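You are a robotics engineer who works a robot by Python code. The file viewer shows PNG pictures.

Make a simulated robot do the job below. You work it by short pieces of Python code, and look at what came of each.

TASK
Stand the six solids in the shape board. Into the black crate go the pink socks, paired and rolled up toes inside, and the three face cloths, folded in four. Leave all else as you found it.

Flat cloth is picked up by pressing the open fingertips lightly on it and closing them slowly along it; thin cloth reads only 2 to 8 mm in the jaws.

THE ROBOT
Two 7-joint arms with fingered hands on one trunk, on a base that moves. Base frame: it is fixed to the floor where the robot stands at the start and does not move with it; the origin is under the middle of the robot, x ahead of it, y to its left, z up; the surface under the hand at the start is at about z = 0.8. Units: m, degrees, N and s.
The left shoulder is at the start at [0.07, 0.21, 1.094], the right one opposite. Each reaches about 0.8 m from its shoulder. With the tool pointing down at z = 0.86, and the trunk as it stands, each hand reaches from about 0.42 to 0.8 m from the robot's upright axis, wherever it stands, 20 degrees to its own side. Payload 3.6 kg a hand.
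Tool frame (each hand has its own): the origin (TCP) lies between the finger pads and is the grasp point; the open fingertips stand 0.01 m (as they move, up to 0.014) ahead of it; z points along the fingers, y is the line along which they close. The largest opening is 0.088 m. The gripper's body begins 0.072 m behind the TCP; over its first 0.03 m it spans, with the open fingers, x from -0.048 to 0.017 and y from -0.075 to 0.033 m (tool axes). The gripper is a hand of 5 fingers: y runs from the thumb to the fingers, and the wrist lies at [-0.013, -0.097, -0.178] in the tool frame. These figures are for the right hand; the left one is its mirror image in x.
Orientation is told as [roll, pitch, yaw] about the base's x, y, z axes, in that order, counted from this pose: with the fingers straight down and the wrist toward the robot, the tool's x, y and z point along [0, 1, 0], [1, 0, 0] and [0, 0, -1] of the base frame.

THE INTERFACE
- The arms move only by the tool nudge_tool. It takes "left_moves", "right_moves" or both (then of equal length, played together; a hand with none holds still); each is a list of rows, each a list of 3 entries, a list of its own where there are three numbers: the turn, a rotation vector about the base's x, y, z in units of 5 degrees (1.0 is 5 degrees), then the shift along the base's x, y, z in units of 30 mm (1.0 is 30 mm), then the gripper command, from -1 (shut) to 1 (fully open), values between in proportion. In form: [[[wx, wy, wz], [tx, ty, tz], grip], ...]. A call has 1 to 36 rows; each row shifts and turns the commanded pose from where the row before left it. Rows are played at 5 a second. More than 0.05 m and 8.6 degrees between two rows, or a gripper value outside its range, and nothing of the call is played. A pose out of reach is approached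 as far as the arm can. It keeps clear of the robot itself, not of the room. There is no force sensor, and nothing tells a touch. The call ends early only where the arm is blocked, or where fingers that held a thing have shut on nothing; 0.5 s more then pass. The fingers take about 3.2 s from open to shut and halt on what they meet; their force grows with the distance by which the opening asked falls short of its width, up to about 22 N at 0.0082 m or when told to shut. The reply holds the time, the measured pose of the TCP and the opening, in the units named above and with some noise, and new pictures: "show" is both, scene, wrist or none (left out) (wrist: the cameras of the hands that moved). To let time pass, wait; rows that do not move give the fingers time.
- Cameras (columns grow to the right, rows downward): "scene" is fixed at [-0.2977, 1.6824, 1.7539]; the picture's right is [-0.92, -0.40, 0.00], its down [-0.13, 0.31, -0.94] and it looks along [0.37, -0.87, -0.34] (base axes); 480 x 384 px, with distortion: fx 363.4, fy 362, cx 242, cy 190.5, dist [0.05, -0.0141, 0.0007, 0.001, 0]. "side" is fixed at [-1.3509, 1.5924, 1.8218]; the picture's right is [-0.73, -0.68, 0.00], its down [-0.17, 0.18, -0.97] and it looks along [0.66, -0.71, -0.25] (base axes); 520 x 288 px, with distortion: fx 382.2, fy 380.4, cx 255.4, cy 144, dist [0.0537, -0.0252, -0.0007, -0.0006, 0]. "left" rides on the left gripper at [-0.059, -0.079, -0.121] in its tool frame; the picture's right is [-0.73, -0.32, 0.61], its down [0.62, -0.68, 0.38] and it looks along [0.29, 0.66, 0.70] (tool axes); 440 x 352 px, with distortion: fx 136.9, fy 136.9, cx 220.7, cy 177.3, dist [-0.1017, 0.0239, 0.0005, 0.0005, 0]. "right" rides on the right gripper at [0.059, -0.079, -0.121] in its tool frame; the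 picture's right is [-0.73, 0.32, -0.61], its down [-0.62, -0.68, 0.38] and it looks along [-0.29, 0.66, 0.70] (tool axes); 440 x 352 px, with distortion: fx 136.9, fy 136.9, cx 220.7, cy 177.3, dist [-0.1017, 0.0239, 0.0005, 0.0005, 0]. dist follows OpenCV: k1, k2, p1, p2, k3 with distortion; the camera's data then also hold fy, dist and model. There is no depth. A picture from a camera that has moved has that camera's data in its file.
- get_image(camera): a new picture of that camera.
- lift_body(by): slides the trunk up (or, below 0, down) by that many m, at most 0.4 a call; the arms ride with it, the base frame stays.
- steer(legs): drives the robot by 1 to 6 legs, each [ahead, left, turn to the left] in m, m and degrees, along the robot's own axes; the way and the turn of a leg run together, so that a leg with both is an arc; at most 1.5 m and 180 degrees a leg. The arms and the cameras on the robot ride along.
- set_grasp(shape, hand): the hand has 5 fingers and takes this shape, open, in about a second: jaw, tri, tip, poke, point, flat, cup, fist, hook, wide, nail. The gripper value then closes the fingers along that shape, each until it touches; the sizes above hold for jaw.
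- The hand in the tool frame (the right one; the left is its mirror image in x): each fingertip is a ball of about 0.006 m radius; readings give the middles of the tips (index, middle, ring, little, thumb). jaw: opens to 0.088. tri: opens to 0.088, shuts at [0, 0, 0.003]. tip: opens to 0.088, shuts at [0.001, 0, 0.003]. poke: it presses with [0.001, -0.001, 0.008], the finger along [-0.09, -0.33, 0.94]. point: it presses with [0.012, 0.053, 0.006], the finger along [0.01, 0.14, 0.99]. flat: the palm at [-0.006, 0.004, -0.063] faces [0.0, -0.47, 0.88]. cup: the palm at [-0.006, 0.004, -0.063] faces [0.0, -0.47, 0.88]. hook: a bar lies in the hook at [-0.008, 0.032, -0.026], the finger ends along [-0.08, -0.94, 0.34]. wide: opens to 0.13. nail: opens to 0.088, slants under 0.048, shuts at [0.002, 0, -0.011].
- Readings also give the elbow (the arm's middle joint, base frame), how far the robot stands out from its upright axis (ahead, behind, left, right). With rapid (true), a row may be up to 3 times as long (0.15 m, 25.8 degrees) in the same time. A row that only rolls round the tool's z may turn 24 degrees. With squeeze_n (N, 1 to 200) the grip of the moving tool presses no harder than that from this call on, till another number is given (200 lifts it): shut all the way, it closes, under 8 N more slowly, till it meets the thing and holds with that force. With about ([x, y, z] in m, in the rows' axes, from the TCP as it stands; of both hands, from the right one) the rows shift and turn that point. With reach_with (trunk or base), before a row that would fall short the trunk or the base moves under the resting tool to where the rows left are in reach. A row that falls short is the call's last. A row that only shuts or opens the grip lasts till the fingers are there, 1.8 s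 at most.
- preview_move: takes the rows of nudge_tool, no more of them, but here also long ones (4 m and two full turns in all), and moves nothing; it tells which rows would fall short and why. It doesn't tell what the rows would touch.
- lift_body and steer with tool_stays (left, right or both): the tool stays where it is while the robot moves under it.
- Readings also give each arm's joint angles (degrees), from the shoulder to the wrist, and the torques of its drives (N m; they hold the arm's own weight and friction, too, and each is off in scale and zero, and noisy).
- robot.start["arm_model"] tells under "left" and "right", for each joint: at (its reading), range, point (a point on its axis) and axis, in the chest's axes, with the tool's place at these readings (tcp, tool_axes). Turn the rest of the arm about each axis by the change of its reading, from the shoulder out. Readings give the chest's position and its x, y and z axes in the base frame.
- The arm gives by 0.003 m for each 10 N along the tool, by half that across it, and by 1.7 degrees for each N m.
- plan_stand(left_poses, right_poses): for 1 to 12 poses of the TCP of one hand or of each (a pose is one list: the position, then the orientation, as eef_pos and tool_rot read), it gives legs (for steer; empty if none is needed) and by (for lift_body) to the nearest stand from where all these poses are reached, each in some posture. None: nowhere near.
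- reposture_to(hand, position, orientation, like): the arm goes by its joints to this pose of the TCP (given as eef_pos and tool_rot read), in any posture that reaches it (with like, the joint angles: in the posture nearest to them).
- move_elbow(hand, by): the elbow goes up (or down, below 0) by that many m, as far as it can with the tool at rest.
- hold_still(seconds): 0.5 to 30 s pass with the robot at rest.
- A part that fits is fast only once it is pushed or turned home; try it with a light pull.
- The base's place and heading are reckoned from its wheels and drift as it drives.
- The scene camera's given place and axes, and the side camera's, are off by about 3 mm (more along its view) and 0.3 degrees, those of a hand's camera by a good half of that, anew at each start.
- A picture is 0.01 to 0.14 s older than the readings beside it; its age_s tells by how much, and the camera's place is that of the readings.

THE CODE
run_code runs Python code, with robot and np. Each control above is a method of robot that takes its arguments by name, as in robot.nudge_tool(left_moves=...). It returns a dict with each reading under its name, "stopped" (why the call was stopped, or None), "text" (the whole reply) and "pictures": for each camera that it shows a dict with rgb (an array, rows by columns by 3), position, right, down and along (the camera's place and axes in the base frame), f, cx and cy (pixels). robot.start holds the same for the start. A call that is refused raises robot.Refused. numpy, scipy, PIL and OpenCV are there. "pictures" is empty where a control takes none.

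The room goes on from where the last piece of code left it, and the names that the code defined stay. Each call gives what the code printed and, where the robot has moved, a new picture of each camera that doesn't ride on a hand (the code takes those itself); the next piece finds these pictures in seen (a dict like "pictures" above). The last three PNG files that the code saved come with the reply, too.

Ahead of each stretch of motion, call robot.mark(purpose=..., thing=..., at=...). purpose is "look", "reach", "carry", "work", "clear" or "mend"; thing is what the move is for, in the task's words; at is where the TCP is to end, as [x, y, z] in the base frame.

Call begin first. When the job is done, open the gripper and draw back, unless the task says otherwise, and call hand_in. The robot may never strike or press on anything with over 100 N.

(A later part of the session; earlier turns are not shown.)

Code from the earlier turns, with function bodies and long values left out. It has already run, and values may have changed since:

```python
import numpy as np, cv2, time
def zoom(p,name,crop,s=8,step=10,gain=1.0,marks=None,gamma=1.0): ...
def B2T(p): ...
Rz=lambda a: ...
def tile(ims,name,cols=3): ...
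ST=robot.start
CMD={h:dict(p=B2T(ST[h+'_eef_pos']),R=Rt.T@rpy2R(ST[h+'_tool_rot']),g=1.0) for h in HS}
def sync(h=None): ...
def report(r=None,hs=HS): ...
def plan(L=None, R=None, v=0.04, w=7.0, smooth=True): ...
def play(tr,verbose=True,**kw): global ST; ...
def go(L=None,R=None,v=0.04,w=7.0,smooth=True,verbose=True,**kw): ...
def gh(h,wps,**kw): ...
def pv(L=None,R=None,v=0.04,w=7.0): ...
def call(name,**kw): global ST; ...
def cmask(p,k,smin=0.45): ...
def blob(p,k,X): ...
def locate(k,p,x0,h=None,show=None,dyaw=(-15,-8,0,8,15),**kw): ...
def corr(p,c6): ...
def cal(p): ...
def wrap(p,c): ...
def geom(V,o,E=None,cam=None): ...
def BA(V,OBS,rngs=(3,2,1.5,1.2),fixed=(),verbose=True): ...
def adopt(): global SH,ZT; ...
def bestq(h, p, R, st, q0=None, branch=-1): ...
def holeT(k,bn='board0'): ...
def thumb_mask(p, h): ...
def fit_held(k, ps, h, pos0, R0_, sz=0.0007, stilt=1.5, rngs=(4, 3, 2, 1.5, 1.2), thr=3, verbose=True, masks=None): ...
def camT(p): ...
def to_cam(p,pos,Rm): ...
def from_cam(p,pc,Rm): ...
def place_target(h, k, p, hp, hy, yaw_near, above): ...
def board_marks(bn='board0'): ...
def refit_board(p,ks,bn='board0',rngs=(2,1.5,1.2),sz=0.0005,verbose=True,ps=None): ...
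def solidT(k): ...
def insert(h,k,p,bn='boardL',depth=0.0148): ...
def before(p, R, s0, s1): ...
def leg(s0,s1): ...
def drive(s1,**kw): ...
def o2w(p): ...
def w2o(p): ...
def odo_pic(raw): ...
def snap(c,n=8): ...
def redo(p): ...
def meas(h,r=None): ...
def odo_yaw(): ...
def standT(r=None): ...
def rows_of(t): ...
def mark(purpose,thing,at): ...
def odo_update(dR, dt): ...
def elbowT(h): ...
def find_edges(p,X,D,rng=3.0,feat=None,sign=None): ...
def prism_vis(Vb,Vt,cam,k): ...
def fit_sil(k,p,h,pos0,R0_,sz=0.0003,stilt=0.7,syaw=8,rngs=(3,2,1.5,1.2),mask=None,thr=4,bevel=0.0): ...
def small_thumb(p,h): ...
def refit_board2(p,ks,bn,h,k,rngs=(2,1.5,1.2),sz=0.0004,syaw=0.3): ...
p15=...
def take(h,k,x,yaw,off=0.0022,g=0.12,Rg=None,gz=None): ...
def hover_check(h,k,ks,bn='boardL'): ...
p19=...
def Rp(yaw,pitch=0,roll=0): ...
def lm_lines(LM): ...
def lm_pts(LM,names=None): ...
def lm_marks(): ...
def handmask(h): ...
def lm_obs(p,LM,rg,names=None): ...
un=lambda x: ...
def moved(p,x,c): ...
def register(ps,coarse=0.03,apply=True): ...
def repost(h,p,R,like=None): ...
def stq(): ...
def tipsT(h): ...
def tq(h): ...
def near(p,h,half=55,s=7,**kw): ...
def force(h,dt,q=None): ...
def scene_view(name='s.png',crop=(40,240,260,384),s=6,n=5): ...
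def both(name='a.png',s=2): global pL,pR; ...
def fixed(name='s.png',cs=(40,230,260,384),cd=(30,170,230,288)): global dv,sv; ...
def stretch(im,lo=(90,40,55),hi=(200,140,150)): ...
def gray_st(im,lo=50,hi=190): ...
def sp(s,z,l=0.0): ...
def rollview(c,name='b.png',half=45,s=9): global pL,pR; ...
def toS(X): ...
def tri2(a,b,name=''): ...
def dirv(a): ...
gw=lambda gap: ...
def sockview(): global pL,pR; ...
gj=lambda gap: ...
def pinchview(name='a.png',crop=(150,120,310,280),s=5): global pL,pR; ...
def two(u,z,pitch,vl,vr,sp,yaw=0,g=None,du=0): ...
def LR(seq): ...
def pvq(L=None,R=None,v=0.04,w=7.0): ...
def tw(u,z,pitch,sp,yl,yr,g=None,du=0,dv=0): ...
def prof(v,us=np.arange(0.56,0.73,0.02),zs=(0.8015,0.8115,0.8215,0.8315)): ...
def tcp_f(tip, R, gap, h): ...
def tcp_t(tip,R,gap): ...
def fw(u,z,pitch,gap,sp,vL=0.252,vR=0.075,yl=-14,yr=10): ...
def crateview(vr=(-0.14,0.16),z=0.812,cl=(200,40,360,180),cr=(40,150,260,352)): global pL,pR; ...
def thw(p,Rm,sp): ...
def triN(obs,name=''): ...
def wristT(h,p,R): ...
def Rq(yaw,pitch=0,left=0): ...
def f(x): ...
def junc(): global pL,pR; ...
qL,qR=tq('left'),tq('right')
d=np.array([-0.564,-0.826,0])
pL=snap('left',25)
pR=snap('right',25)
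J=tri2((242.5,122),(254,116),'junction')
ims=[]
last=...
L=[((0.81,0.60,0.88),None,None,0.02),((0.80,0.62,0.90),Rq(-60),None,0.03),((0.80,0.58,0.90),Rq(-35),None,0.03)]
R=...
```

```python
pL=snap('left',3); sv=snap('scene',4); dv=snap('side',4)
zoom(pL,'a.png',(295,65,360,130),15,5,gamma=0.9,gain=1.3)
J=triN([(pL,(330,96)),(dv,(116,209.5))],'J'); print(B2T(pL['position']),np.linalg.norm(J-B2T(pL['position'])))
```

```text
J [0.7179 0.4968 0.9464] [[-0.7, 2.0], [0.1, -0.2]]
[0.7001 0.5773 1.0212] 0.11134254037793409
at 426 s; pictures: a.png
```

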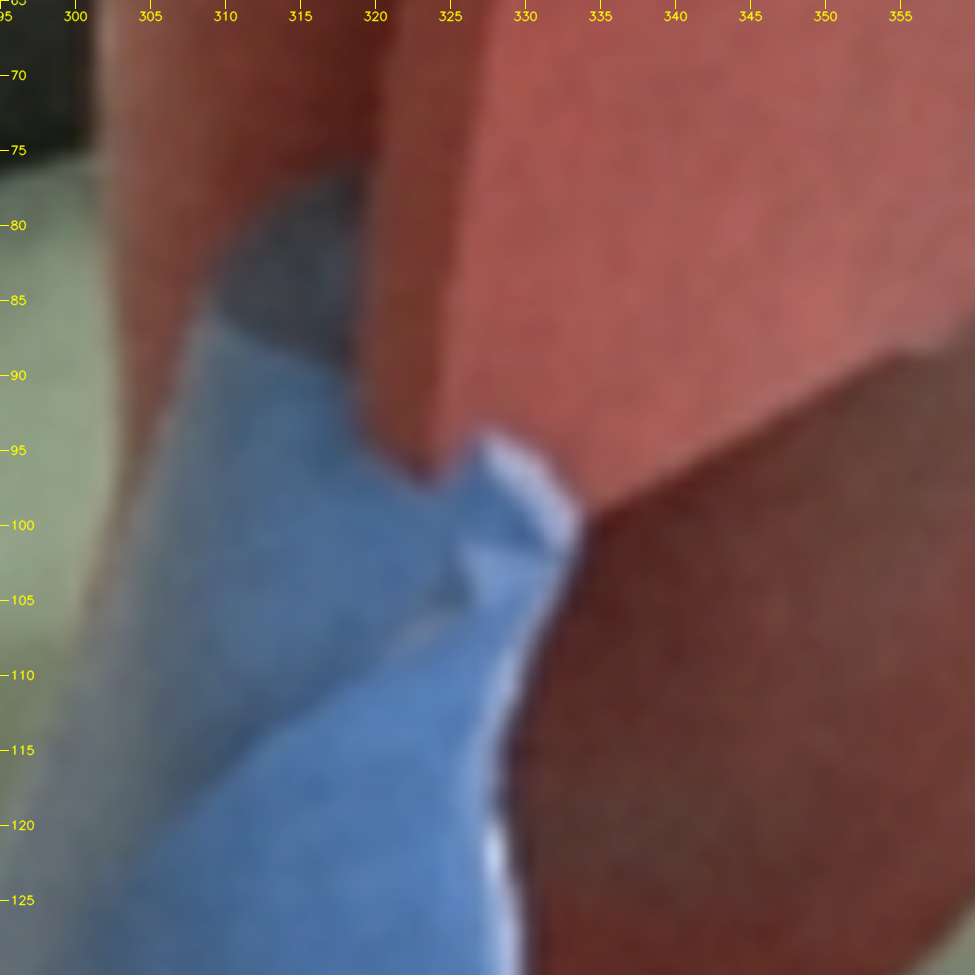

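```python
for tgt,Rm in [((0.68,0.38,1.38),Rq(75,-40,0)),((0.68,0.38,1.38),Rq(60,-30,-20)),((0.70,0.36,1.38),Rq(70,-50,0)),((0.70,0.36,1.38),Rq(45,-20,-45))]:
    pvq(R=[(tgt,Rm,None,0.03)])
st=(*standT(),1.192)
for p,Rm in [((0.66,0.46,0.95),Rq(0,0,75)),((0.66,0.46,0.95),Rq(-30,0,75)),((0.66,0.46,0.95),Rq(-60,0,60)),((0.66,0.46,0.95),Rq(30,0,75)),((0.66,0.46,0.95),Rq(-90,0,0)),((0.66,0.46,0.95),Rq(-90,-30,-40))]: print(int(bestq('left',np.array(p),Rm,st)[0]),end=' ')
print()
for u in (0.60,0.64,0.68):
    for yaw in (0,30,50,70):
        print(u,yaw,[(pt,rl,int(bestq('right',np.array((u,0.18,1.08)),Rq(yaw,pt,-rl),st)[0])) for pt,rl in ((0,0),(0,30),(-20,30),(0,50))])
```

```text
8 rows: every row is in reach
8 rows: every row is in reach
8 rows: every row is in reach
8 rows: every row is in reach
25 30 15 8 25 18 
0.6 0 [(0, 0, -99), (0, 30, 3), (-20, 30, -99), (0, 50, 8)]
0.6 30 [(0, 0, 5), (0, 30, 19), (-20, 30, 13), (0, 50, 25)]
0.6 50 [(0, 0, 8), (0, 30, 15), (-20, 30, 18), (0, 50, 8)]
0.6 70 [(0, 0, 15), (0, 30, 8), (-20, 30, 8), (0, 50, -99)]
0.64 0 [(0, 0, 7), (0, 30, 11), (-20, 30, -99), (0, 50, 15)]
0.64 30 [(0, 0, 13), (0, 30, 25), (-20, 30, 21), (0, 50, 25)]
0.64 50 [(0, 0, 15), (0, 30, 15), (-20, 30, 21), (0, 50, 8)]
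0.64 70 [(0, 0, 26), (0, 30, 8), (-20, 30, 8), (0, 50, -99)]
0.68 0 [(0, 0, 15), (0, 30, 15), (-20, 30, 9), (0, 50, 23)]
0.68 30 [(0, 0, 21), (0, 30, 25), (-20, 30, 29), (0, 50, 15)]
0.68 50 [(0, 0, 25), (0, 30, 15), (-20, 30, 19), (0, 50, 3)]
0.68 70 [(0, 0, 25), (0, 30, 3), (-20, 30, 3), (0, 50, -99)]
at 426 s; pictures: scene, side
```

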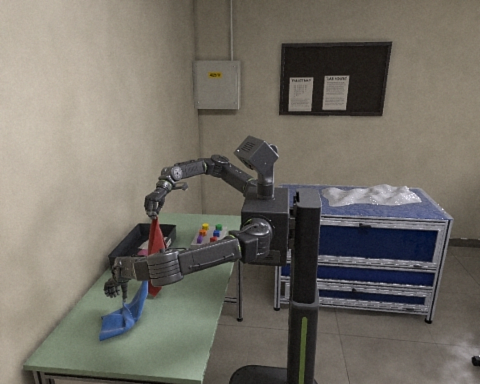

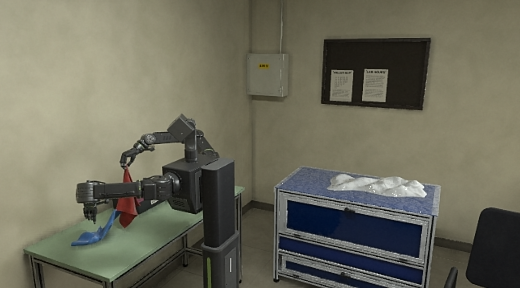

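```python
R=[((0.69,0.41,1.28),Rq(72,-25,-8),None,0.025),((0.69,0.40,1.39),Rq(70,-30,-15),None,0.02)]
L=[((0.74,0.64,0.93),Rq(-30,0,35),None,0.025),((0.68,0.62,0.96),Rq(-20,0,70),gj(0.05),0.02)]
if pvq(L=L,R=R):
    mark('reach','blue face cloth',(0.68,0.46,0.95))
    go(L=L,R=R); import time; time.sleep(1.5)
    pL=snap('left',3); pR=snap('right',3)
    tile([zoom(p,None,(0,0,440,352),2,40,gamma=0.8) for p in (pL,pR)],'a.png',2); fixed('s.png',(90,130,230,340),(80,100,190,262))
```

```text
12 rows: every row is in reach
t 430.5 stopped: None chest [0.207 0.402 1.193]
  left T [0.6801 0.6201 0.96  ] rpy [-69.9  -0.1 -20. ] err mm [ 0.1  0.1 -0. ] gap 0.05 q [48.7, 68.5, -70.3, 92.8, 159.7, -45.6, -22.9]
  right T [0.6902 0.4004 1.39  ] rpy [ 15.1 -30.   69.7] err mm [ 0.2  0.4 -0. ] gap 0.0 q [117.7, 35.6, -75.8, 79.1, 141.0, -61.3, -14.4]
at 432 s; pictures: scene, side, a.png, s.png
```

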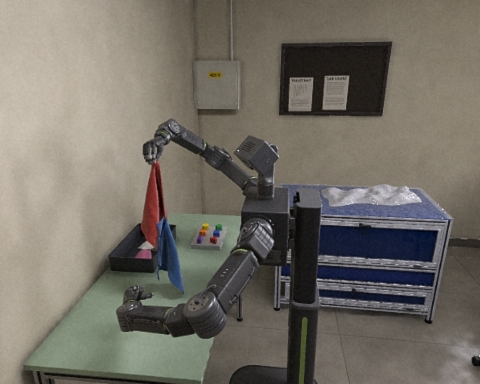

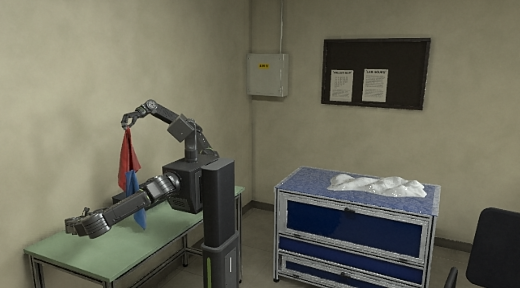

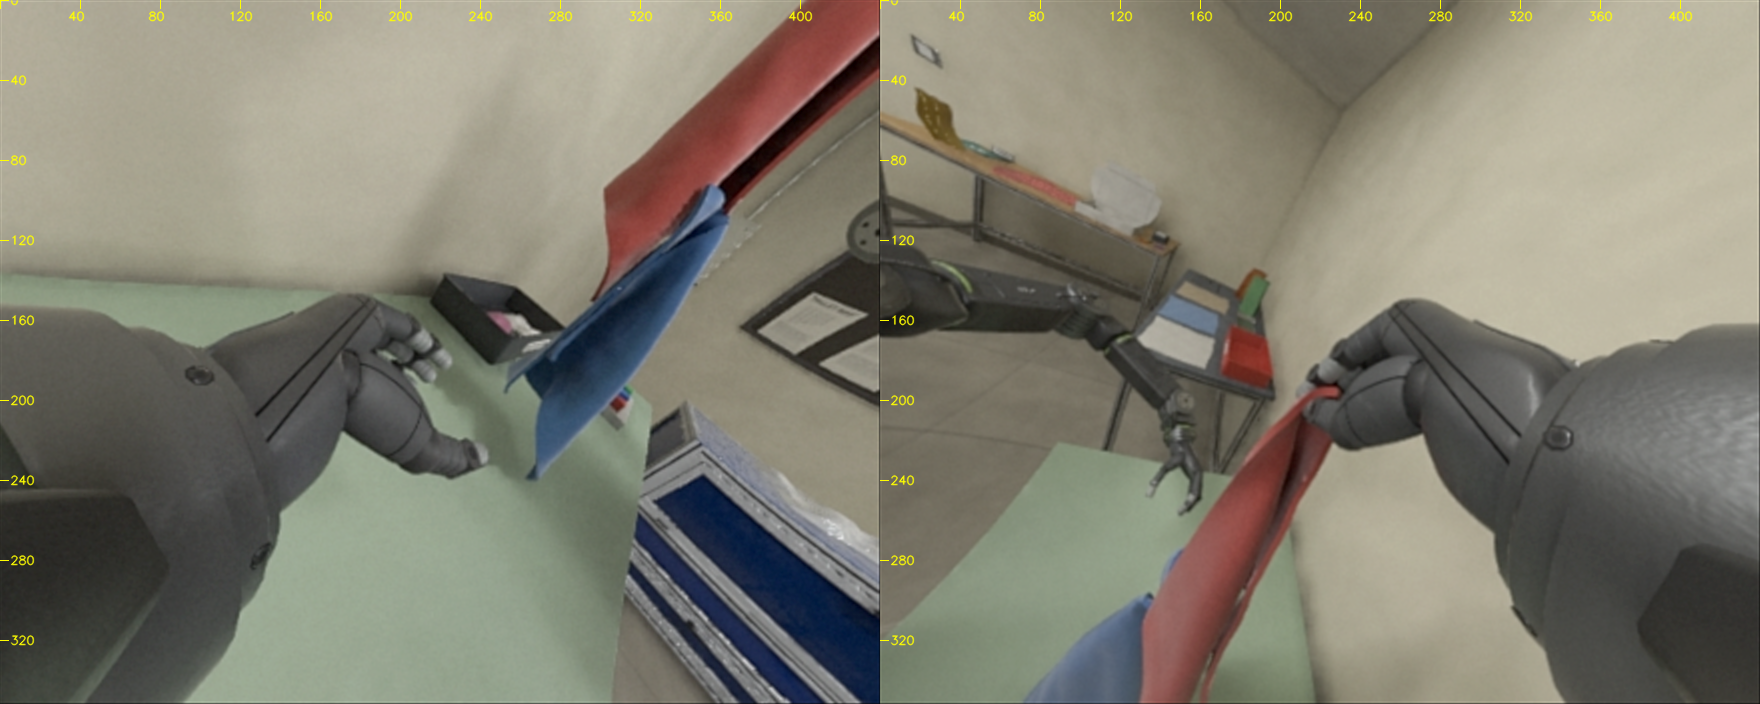

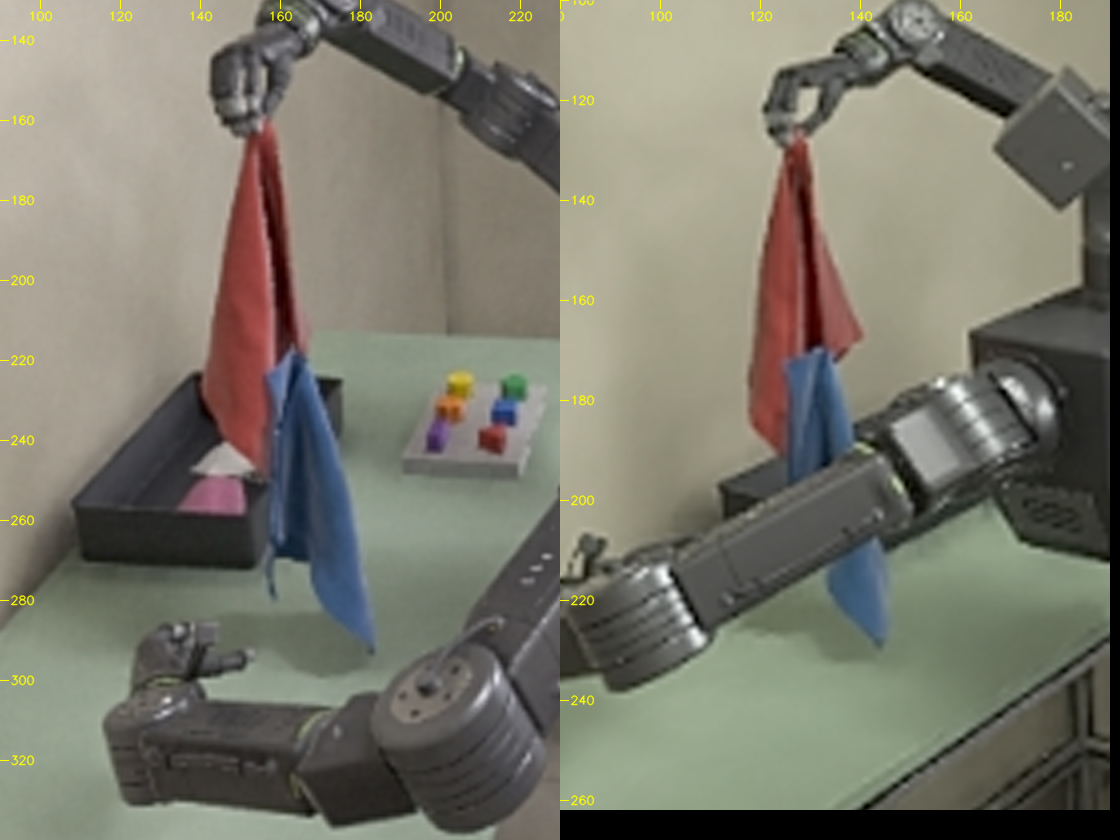

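```python
time.sleep(1.5); pL=snap('left',6); sv=snap('scene',8); dv=snap('side',8); pR=snap('right',4)
tile([zoom(pL,None,(235,80,385,250),6,10,gamma=0.75,gain=1.4),zoom(sv,None,(140,205,200,300),11,10,gamma=0.8,gain=1.3)],'a.png',2)
tile([zoom(dv,None,(112,155,155,235),11,10,gamma=0.8,gain=1.3),zoom(pR,None,(50,250,200,352),6,10,gamma=0.8,gain=1.3)],'b.png',2)
```

```text
at 432 s; pictures: a.png, b.png
```

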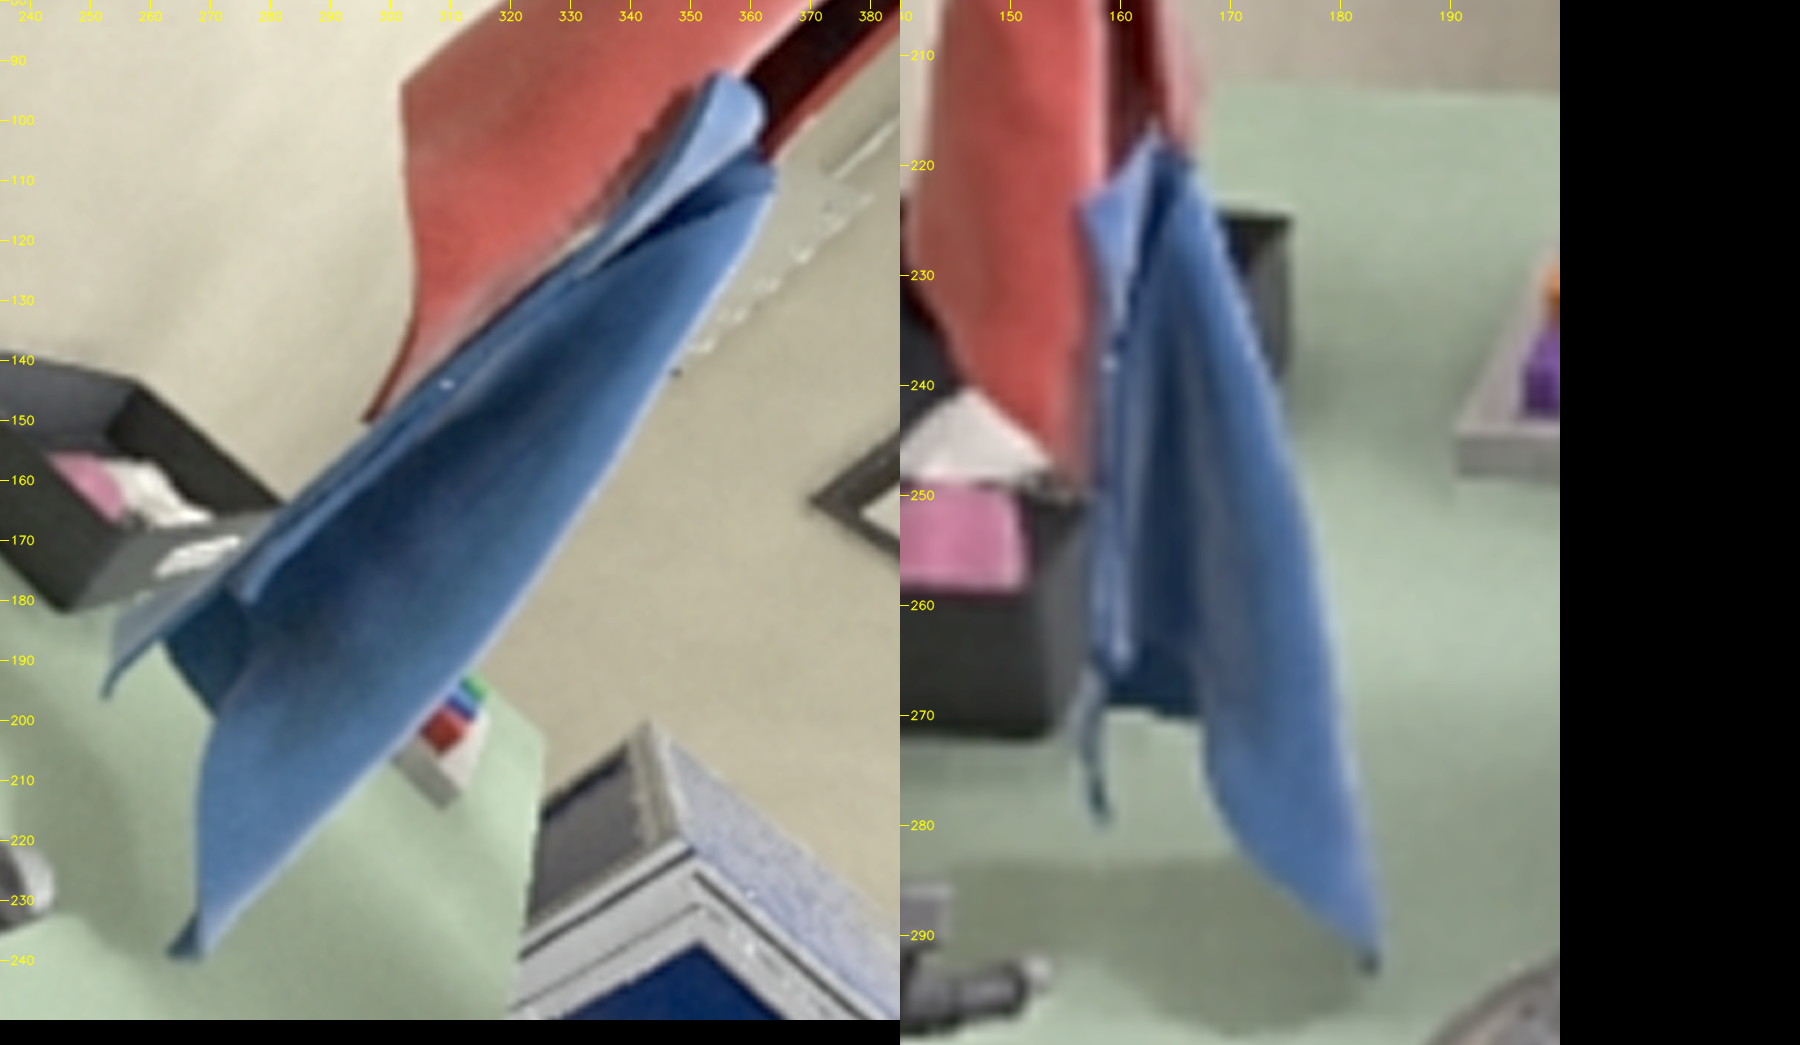

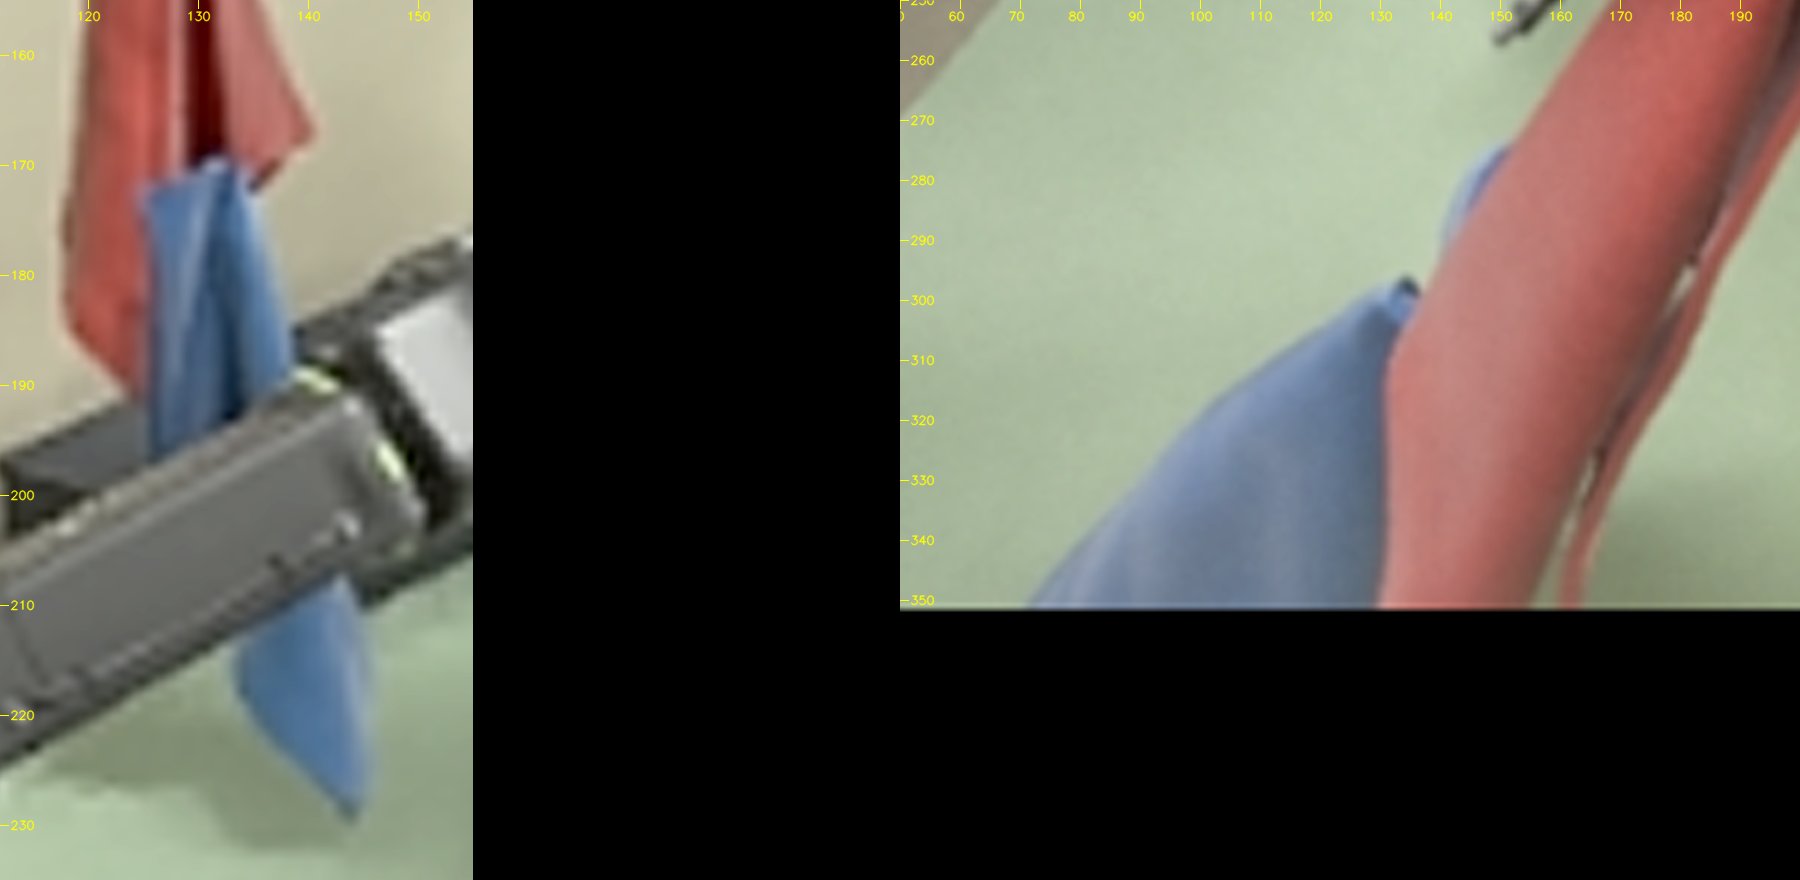

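```python
Lk=triN([(pL,(362,107)),(sv,(165,219)),(pR,(134,299)),(dv,(133,170))],'L')
for nm,ob in dict(P=[(pL,(354,92)),(sv,(156,223)),(dv,(125,172))],S=[(pL,(252,196)),(sv,(158.5,280))],Tt=[(pL,(266,239.5)),(sv,(183,293)),(dv,(144,230))],M=[(pL,(275,181)),(sv,(160,265.5))],N=[(pL,(270,199)),(sv,(167,270))],O=[(pL,(262,187)),(sv,(159,269))]).items():
    X=triN(ob,nm); print('   from L',np.round(np.linalg.norm(X-Lk),3))
print(B2T(pL['position']),B2T(sv['position']),B2T(dv['position']))
```

```text
L [0.6653 0.4005 1.1524] [[0.8, -0.3], [0.1, -0.1], [2.5, -1.4], [0.6, 0.4]]
P [0.6868 0.4425 1.1522] [[-0.5, -0.3], [0.3, 0.0], [-0.1, -0.0]]
   from L 0.047
S [0.6992 0.4413 0.89  ] [[-0.1, 0.2], [-0.1, -0.1]]
   from L 0.268
Tt [0.6023 0.4174 0.8163] [[-1.6, 0.4], [0.6, 0.1], [0.1, -0.7]]
   from L 0.342
M [0.6853 0.4425 0.9592] [[-0.1, -0.8], [0.3, 0.3]]
   from L 0.199
N [0.6723 0.3982 0.9058] [[0.7, -2.5], [0.7, 1.4]]
   from L 0.247
O [0.709  0.3936 0.9082] [[-0.0, -1.7], [0.7, 0.8]]
   from L 0.248
[0.636  0.7347 1.0563] [0.1866 1.6969 1.7553] [-0.849   1.9079  1.8219]
at 432 s; pictures: none, as the robot has not moved
```

```python
L=[((0.668,0.505,0.972),Rq(-12,0,78),gj(0.036),0.02)]
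if pvq(L=L):
    go(L=L); time.sleep(1.0); pL=snap('left',6); sv=snap('scene',6)
    tile([zoom(pL,None,(180,60,400,300),4,20,gamma=0.7,gain=1.4),zoom(sv,None,(135,205,200,300),10,10,gamma=0.8,gain=1.3)],'a.png',2); print(tipsT('left'))
```

```text
6 rows: every row is in reach
t 433.9 stopped: None chest [0.207 0.401 1.193]
  left T [0.668  0.5043 0.9726] rpy [-78.1   0.1 -12. ] err mm [ 0.  -0.7  0.6] gap 0.0364 q [29.9, 58.6, -52.4, 109.8, 139.1, -22.2, -1.1]
[[0.6913 0.4959 0.9773]
 [0.6909 0.4986 0.9624]
 [0.6935 0.5025 0.9497]
 [0.6983 0.5152 0.9395]
 [0.6428 0.5067 0.9714]]
at 434 s; pictures: scene, side, a.png
```

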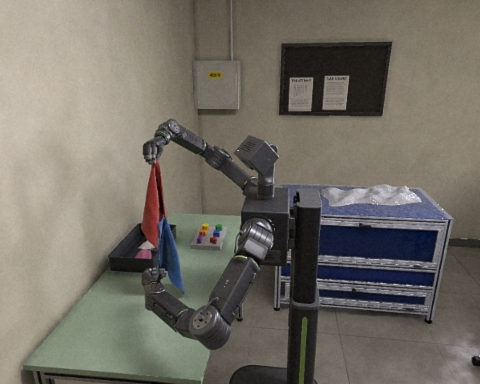

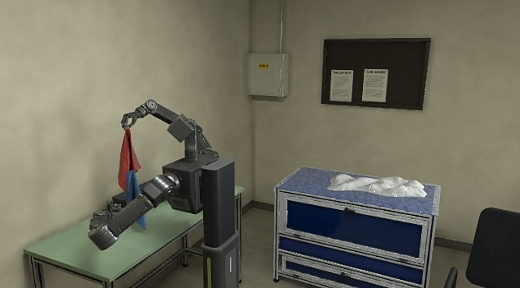

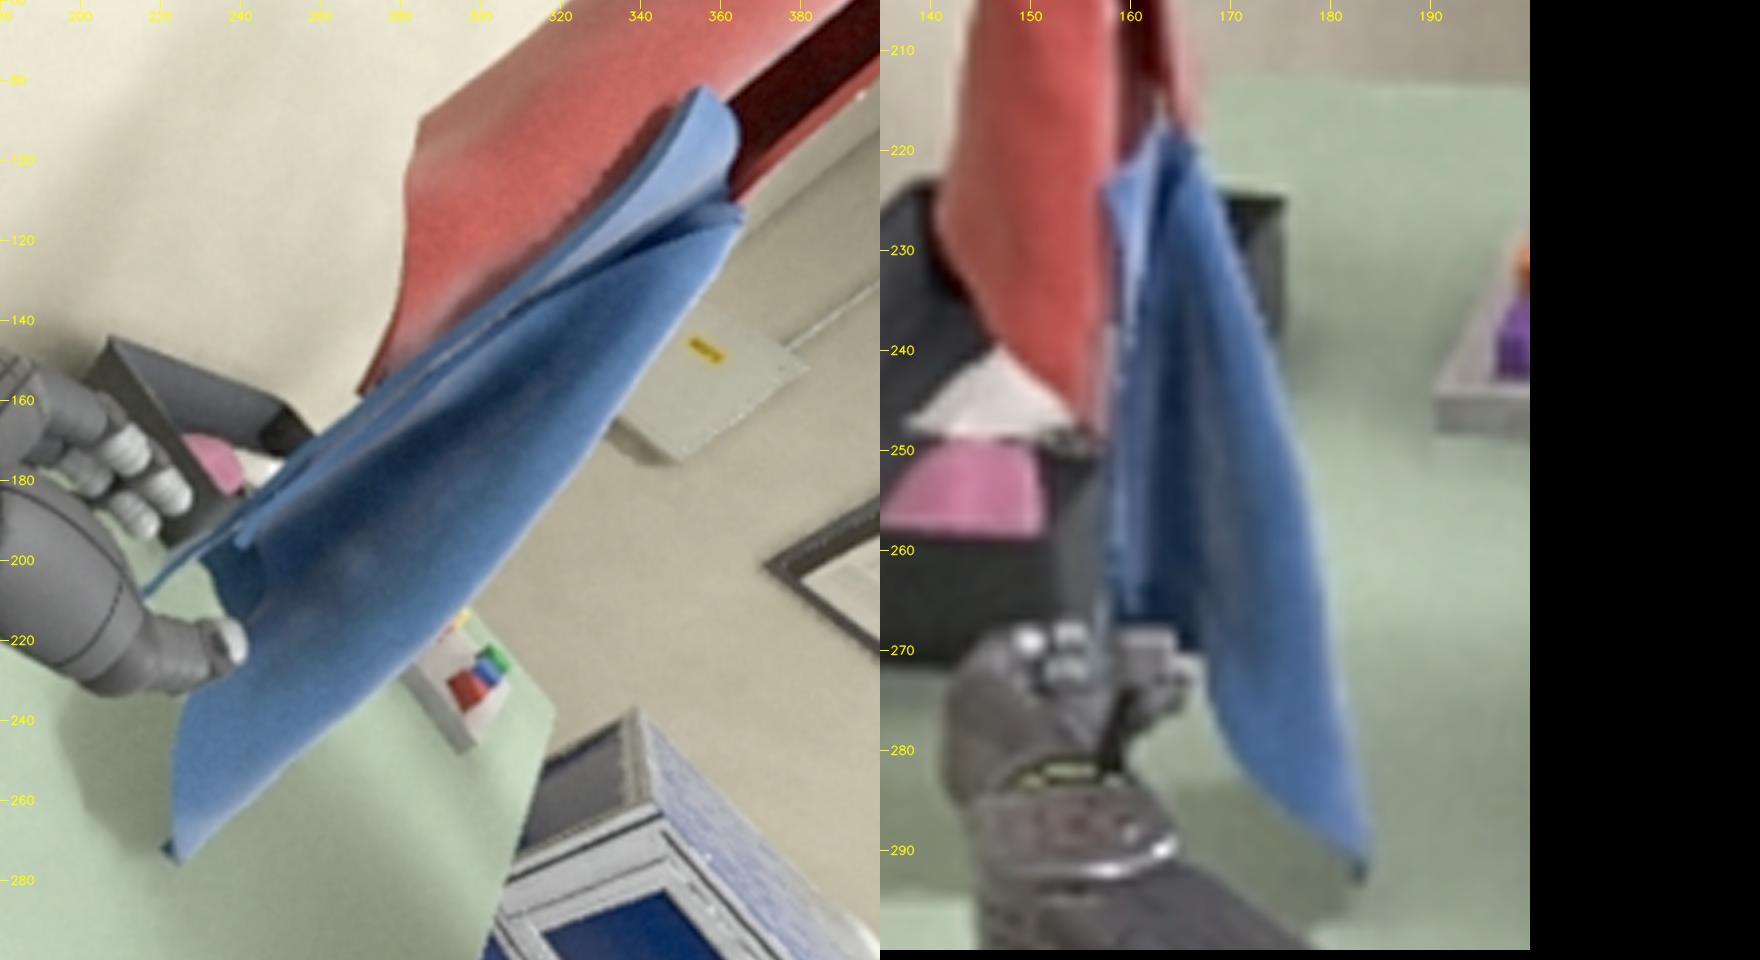

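```python
pL=snap('left',20); sv=snap('scene',20)
tile([zoom(pL,None,(208,145,298,225),11,10,gamma=0.7,gain=1.6),zoom(sv,None,(148,235,178,280),20,5,gamma=0.8,gain=1.4)],'a.png',2)
pLb=pL
```

```text
at 434 s; pictures: a.png
```

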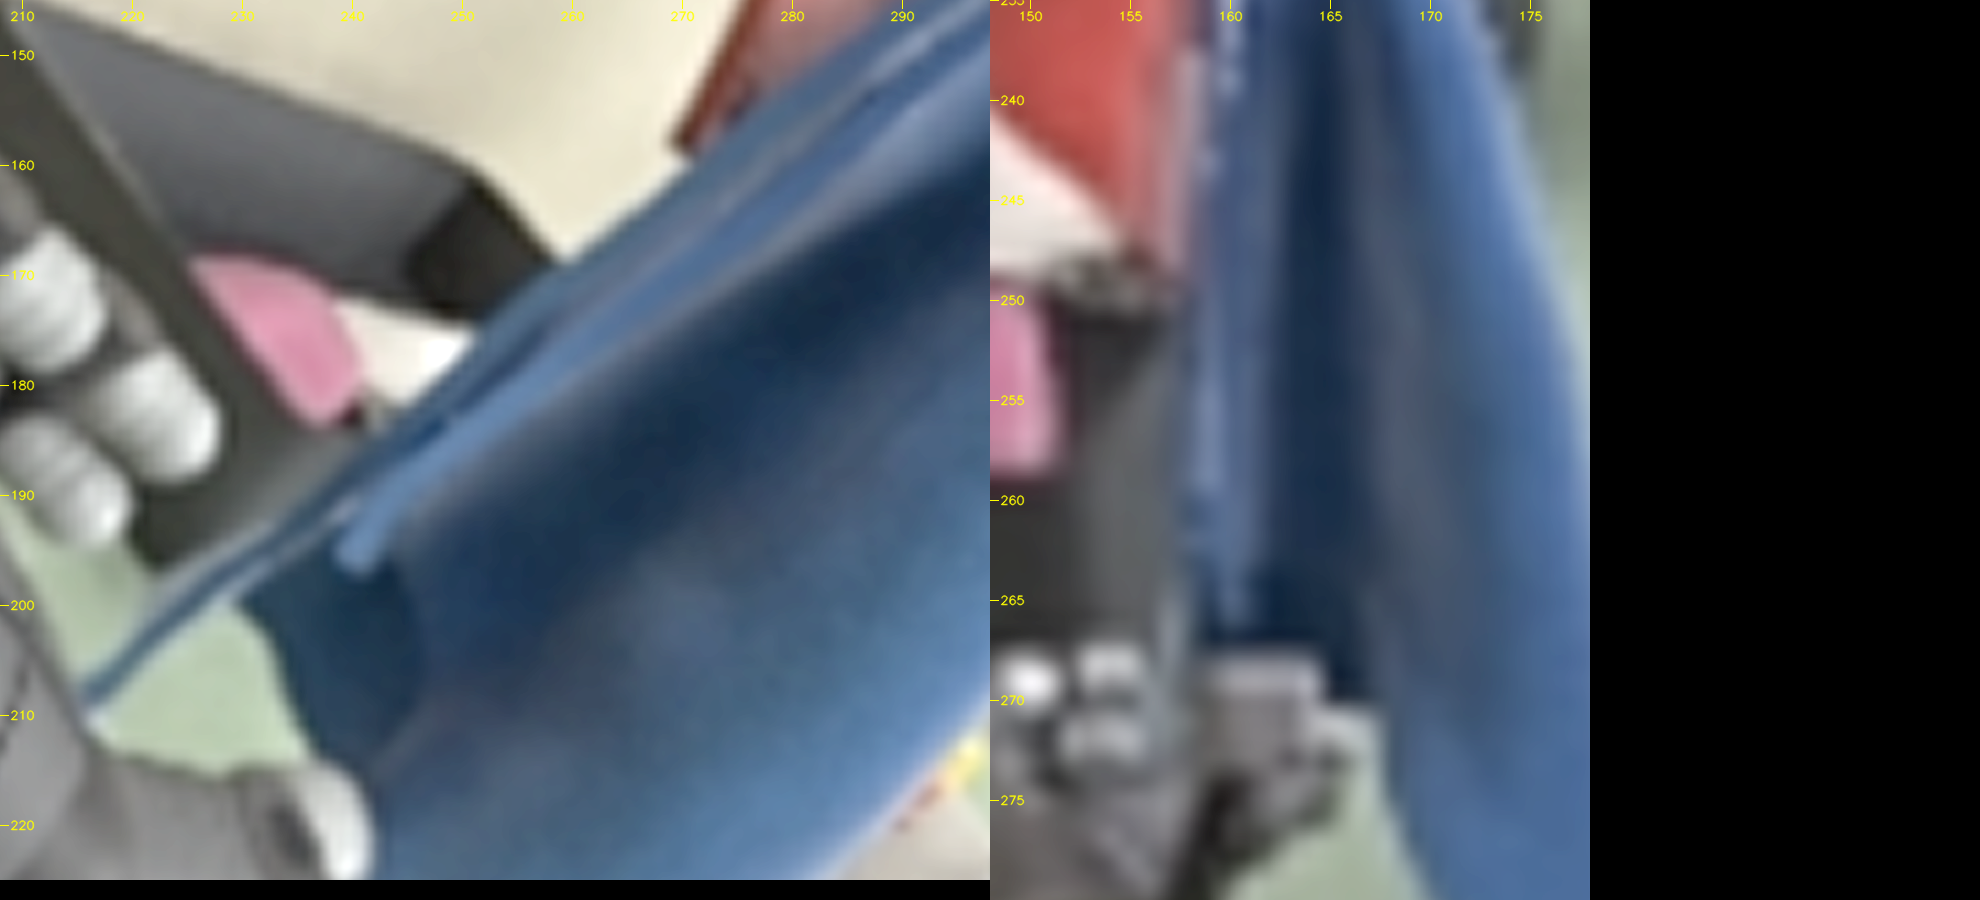

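```python
keys=[('right',(0.87,0.30,1.09),Rq(20,-10,-20)),('left',(0.87,0.795,1.09),Rq(-15,-10,10)),('right',(0.56,0.30,0.83),Rq(45)),('left',(0.56,0.795,0.83),Rq(-45)),
('right',(0.68,0.31,0.812),Rq(5)),('left',(0.68,0.53,0.812),Rq(-15)),('right',(0.58,0.31,0.94),Rq(20,10)),('left',(0.58,0.53,0.94),Rq(-30,10)),
('right',(0.66,0.56,0.812),Rq(25)),('left',(0.69,0.77,0.812),Rq(0)),('right',(0.55,0.57,0.94),Rq(40,10)),('left',(0.58,0.79,0.94),Rq(-15,10)),
('right',(0.665,0.42,0.815),Rq(90)),('left',(0.575,0.42,0.815),Rq(-90)),('right',(0.665,0.53,0.95),Rq(90)),('left',(0.575,0.53,0.95),Rq(-90)),
('right',(0.56,0.675,0.815),Rq(90)),('left',(0.65,0.675,0.815),Rq(-90)),('right',(0.54,0.57,0.95),Rq(90)),('left',(0.63,0.57,0.95),Rq(-90))]
for st in [(*standT(),1.192),(0.19,0.53,0,1.192),(0.15,0.53,0,1.192),(0.15,0.53,0,1.25)]:
    print(np.round(st,2),[int(bestq(h,np.array(p),R,st)[0]) for h,p,R in keys])
Sx=triN([(pLb,(240,196)),(sv,(160,266))],'Q')
```

```text
[0.21 0.41 0.56 1.19] [29, 25, 10, 32, 16, 25, 4, 3, 20, 38, 15, 17, 25, 32, 25, 17, 10, 26, 25, 25]
[0.19 0.53 0.   1.19] [25, 25, 16, 20, 25, 25, 3, 15, 26, 25, 15, 8, 25, 25, 25, 25, 26, 25, 15, 25]
[0.15 0.53 0.   1.19] [25, 25, 24, 27, 26, 27, 15, 25, 28, 26, 25, 15, 25, 26, 25, 25, 27, 25, 28, 25]
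[0.15 0.53 0.   1.25] [25, 26, 32, 35, 30, 29, 15, 25, 30, 29, 25, 15, 25, 29, 25, 25, 28, 25, 25, 25]
Q [0.676  0.4656 0.9731] [[-0.8, -0.8], [0.4, -0.1]]
at 434 s; pictures: none, as the robot has not moved
```

```python
L=[((0.69,0.505,0.905),Rq(-8,0,80),None,0.02)]
if pvq(L=L):
    mark('reach','blue face cloth',(0.697,0.425,0.905))
    go(L=L); time.sleep(0.5); pL=snap('left',8); sv=snap('scene',6); dv=snap('side',6)
    tile([zoom(pL,None,(170,60,370,260),4,20,gamma=0.7,gain=1.5),zoom(sv,None,(135,225,195,305),9,10,gamma=0.8,gain=1.3),zoom(dv,None,(112,165,155,235),10,10,gamma=0.8,gain=1.3)],'a.png',3); print(tipsT('left'))
```

```text
4 rows: every row is in reach
t 435.7 stopped: None chest [0.207 0.401 1.193]
  left T [0.6893 0.5042 0.9054] rpy [-80.    0.   -8.2] err mm [-0.7 -0.8  0.4] gap 0.0364 q [20.6, 48.1, -45.6, 97.3, 140.5, -26.1, -12.3]
[[0.7131 0.4976 0.9102]
 [0.7125 0.4997 0.8952]
 [0.7148 0.5034 0.8824]
 [0.7187 0.516  0.8718]
 [0.6639 0.5049 0.9043]]
at 436 s; pictures: scene, side
```

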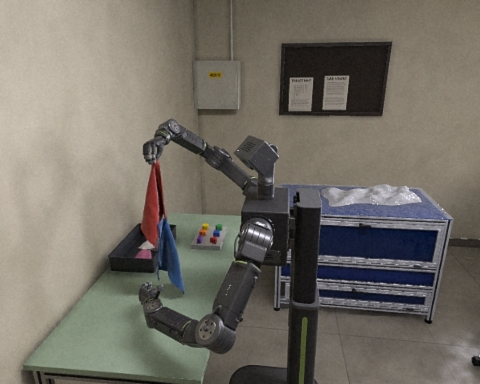

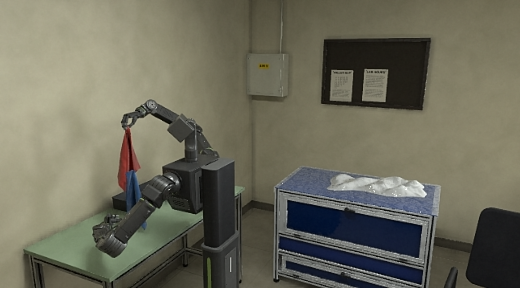

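```python
import inspect
print(report())
pL=snap('left'); sv=snap('scene'); dv=snap('side'); pR=snap('right')
zoom(pL,'a.png',(0,0,440,352),3,20)
zoom(sv,'b.png',(0,0,480,384),3,20)
```

```text
t 435.7 stopped: None chest [0.207 0.401 1.193]
  left T [0.6893 0.5042 0.9054] rpy [-80.    0.   -8.2] err mm [-0.7 -0.8  0.4] gap 0.0364 q [20.6, 48.1, -45.6, 97.3, 140.5, -26.1, -12.3]
  right T [0.6901 0.3999 1.39  ] rpy [ 15.1 -30.   69.7] err mm [ 0.1 -0.1 -0. ] gap 0.0 q [117.7, 35.6, -75.8, 79.0, 141.1, -61.3, -14.4]
None
at 436 s; pictures: a.png, b.png
```

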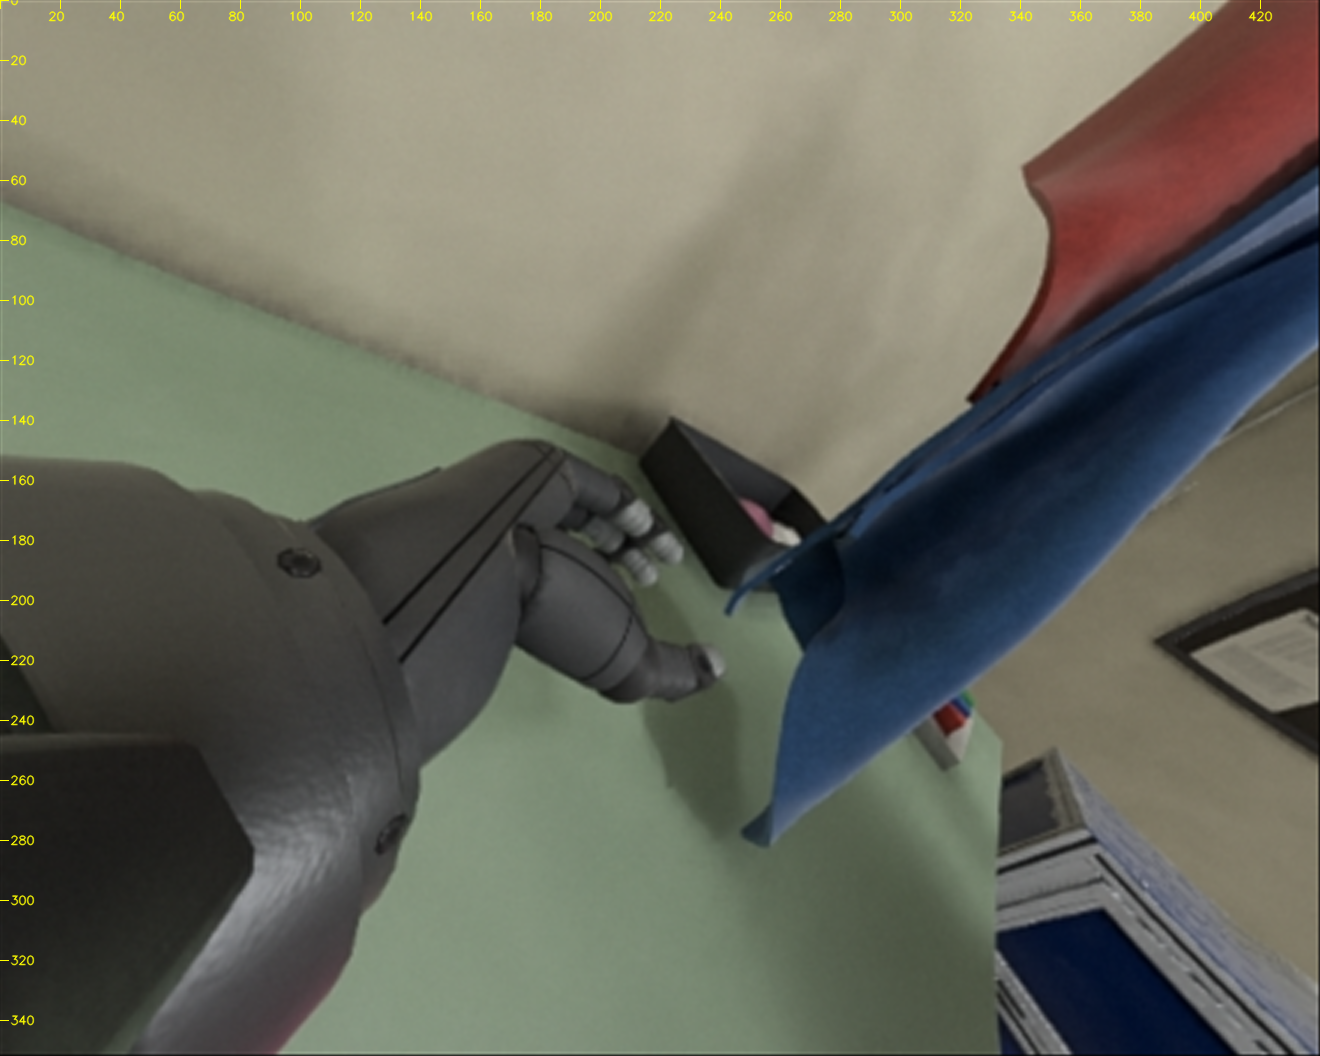

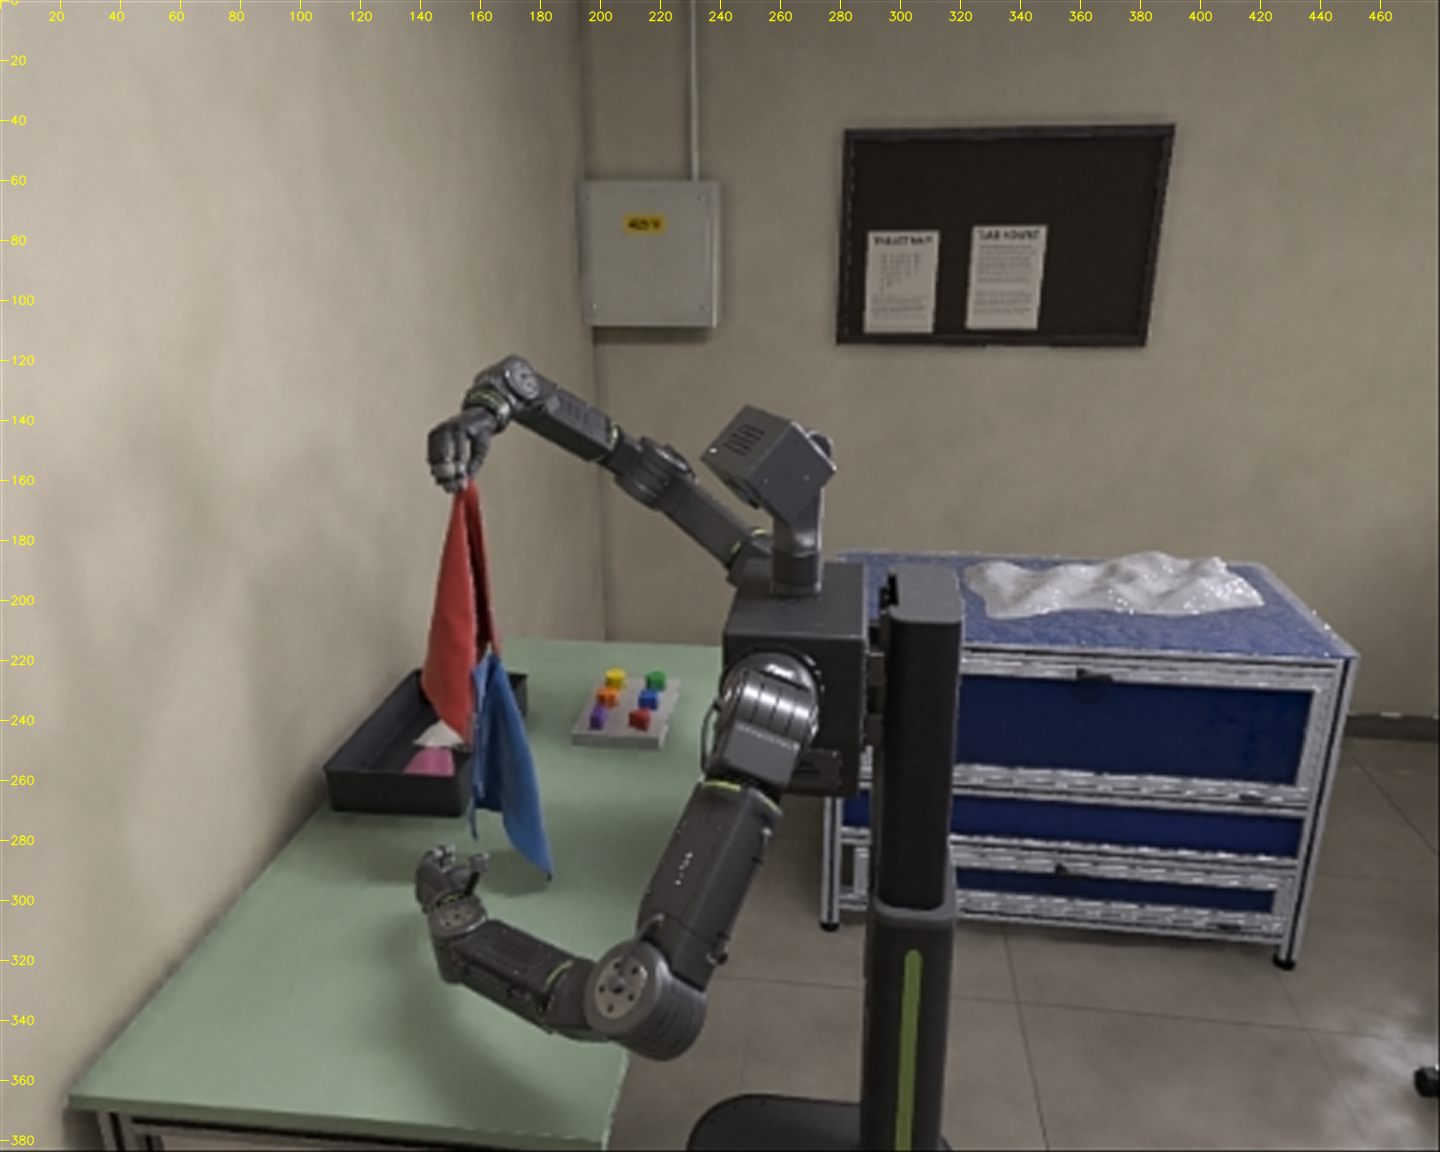

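```python
a=zoom(pL,'a.png',(200,150,300,240),8,10,gain=1.5)
b=zoom(pLb,'b.png',(170,150,300,280),6,10,gain=1.5)
c=zoom(sv,'c.png',(130,210,200,310),9,10,gain=1.3)
print(pL['position'],pLb['position'])
```

```text
[0.425  0.7728 0.9839] [0.4114 0.7704 1.0549]
at 436 s; pictures: a.png, b.png, c.png
```

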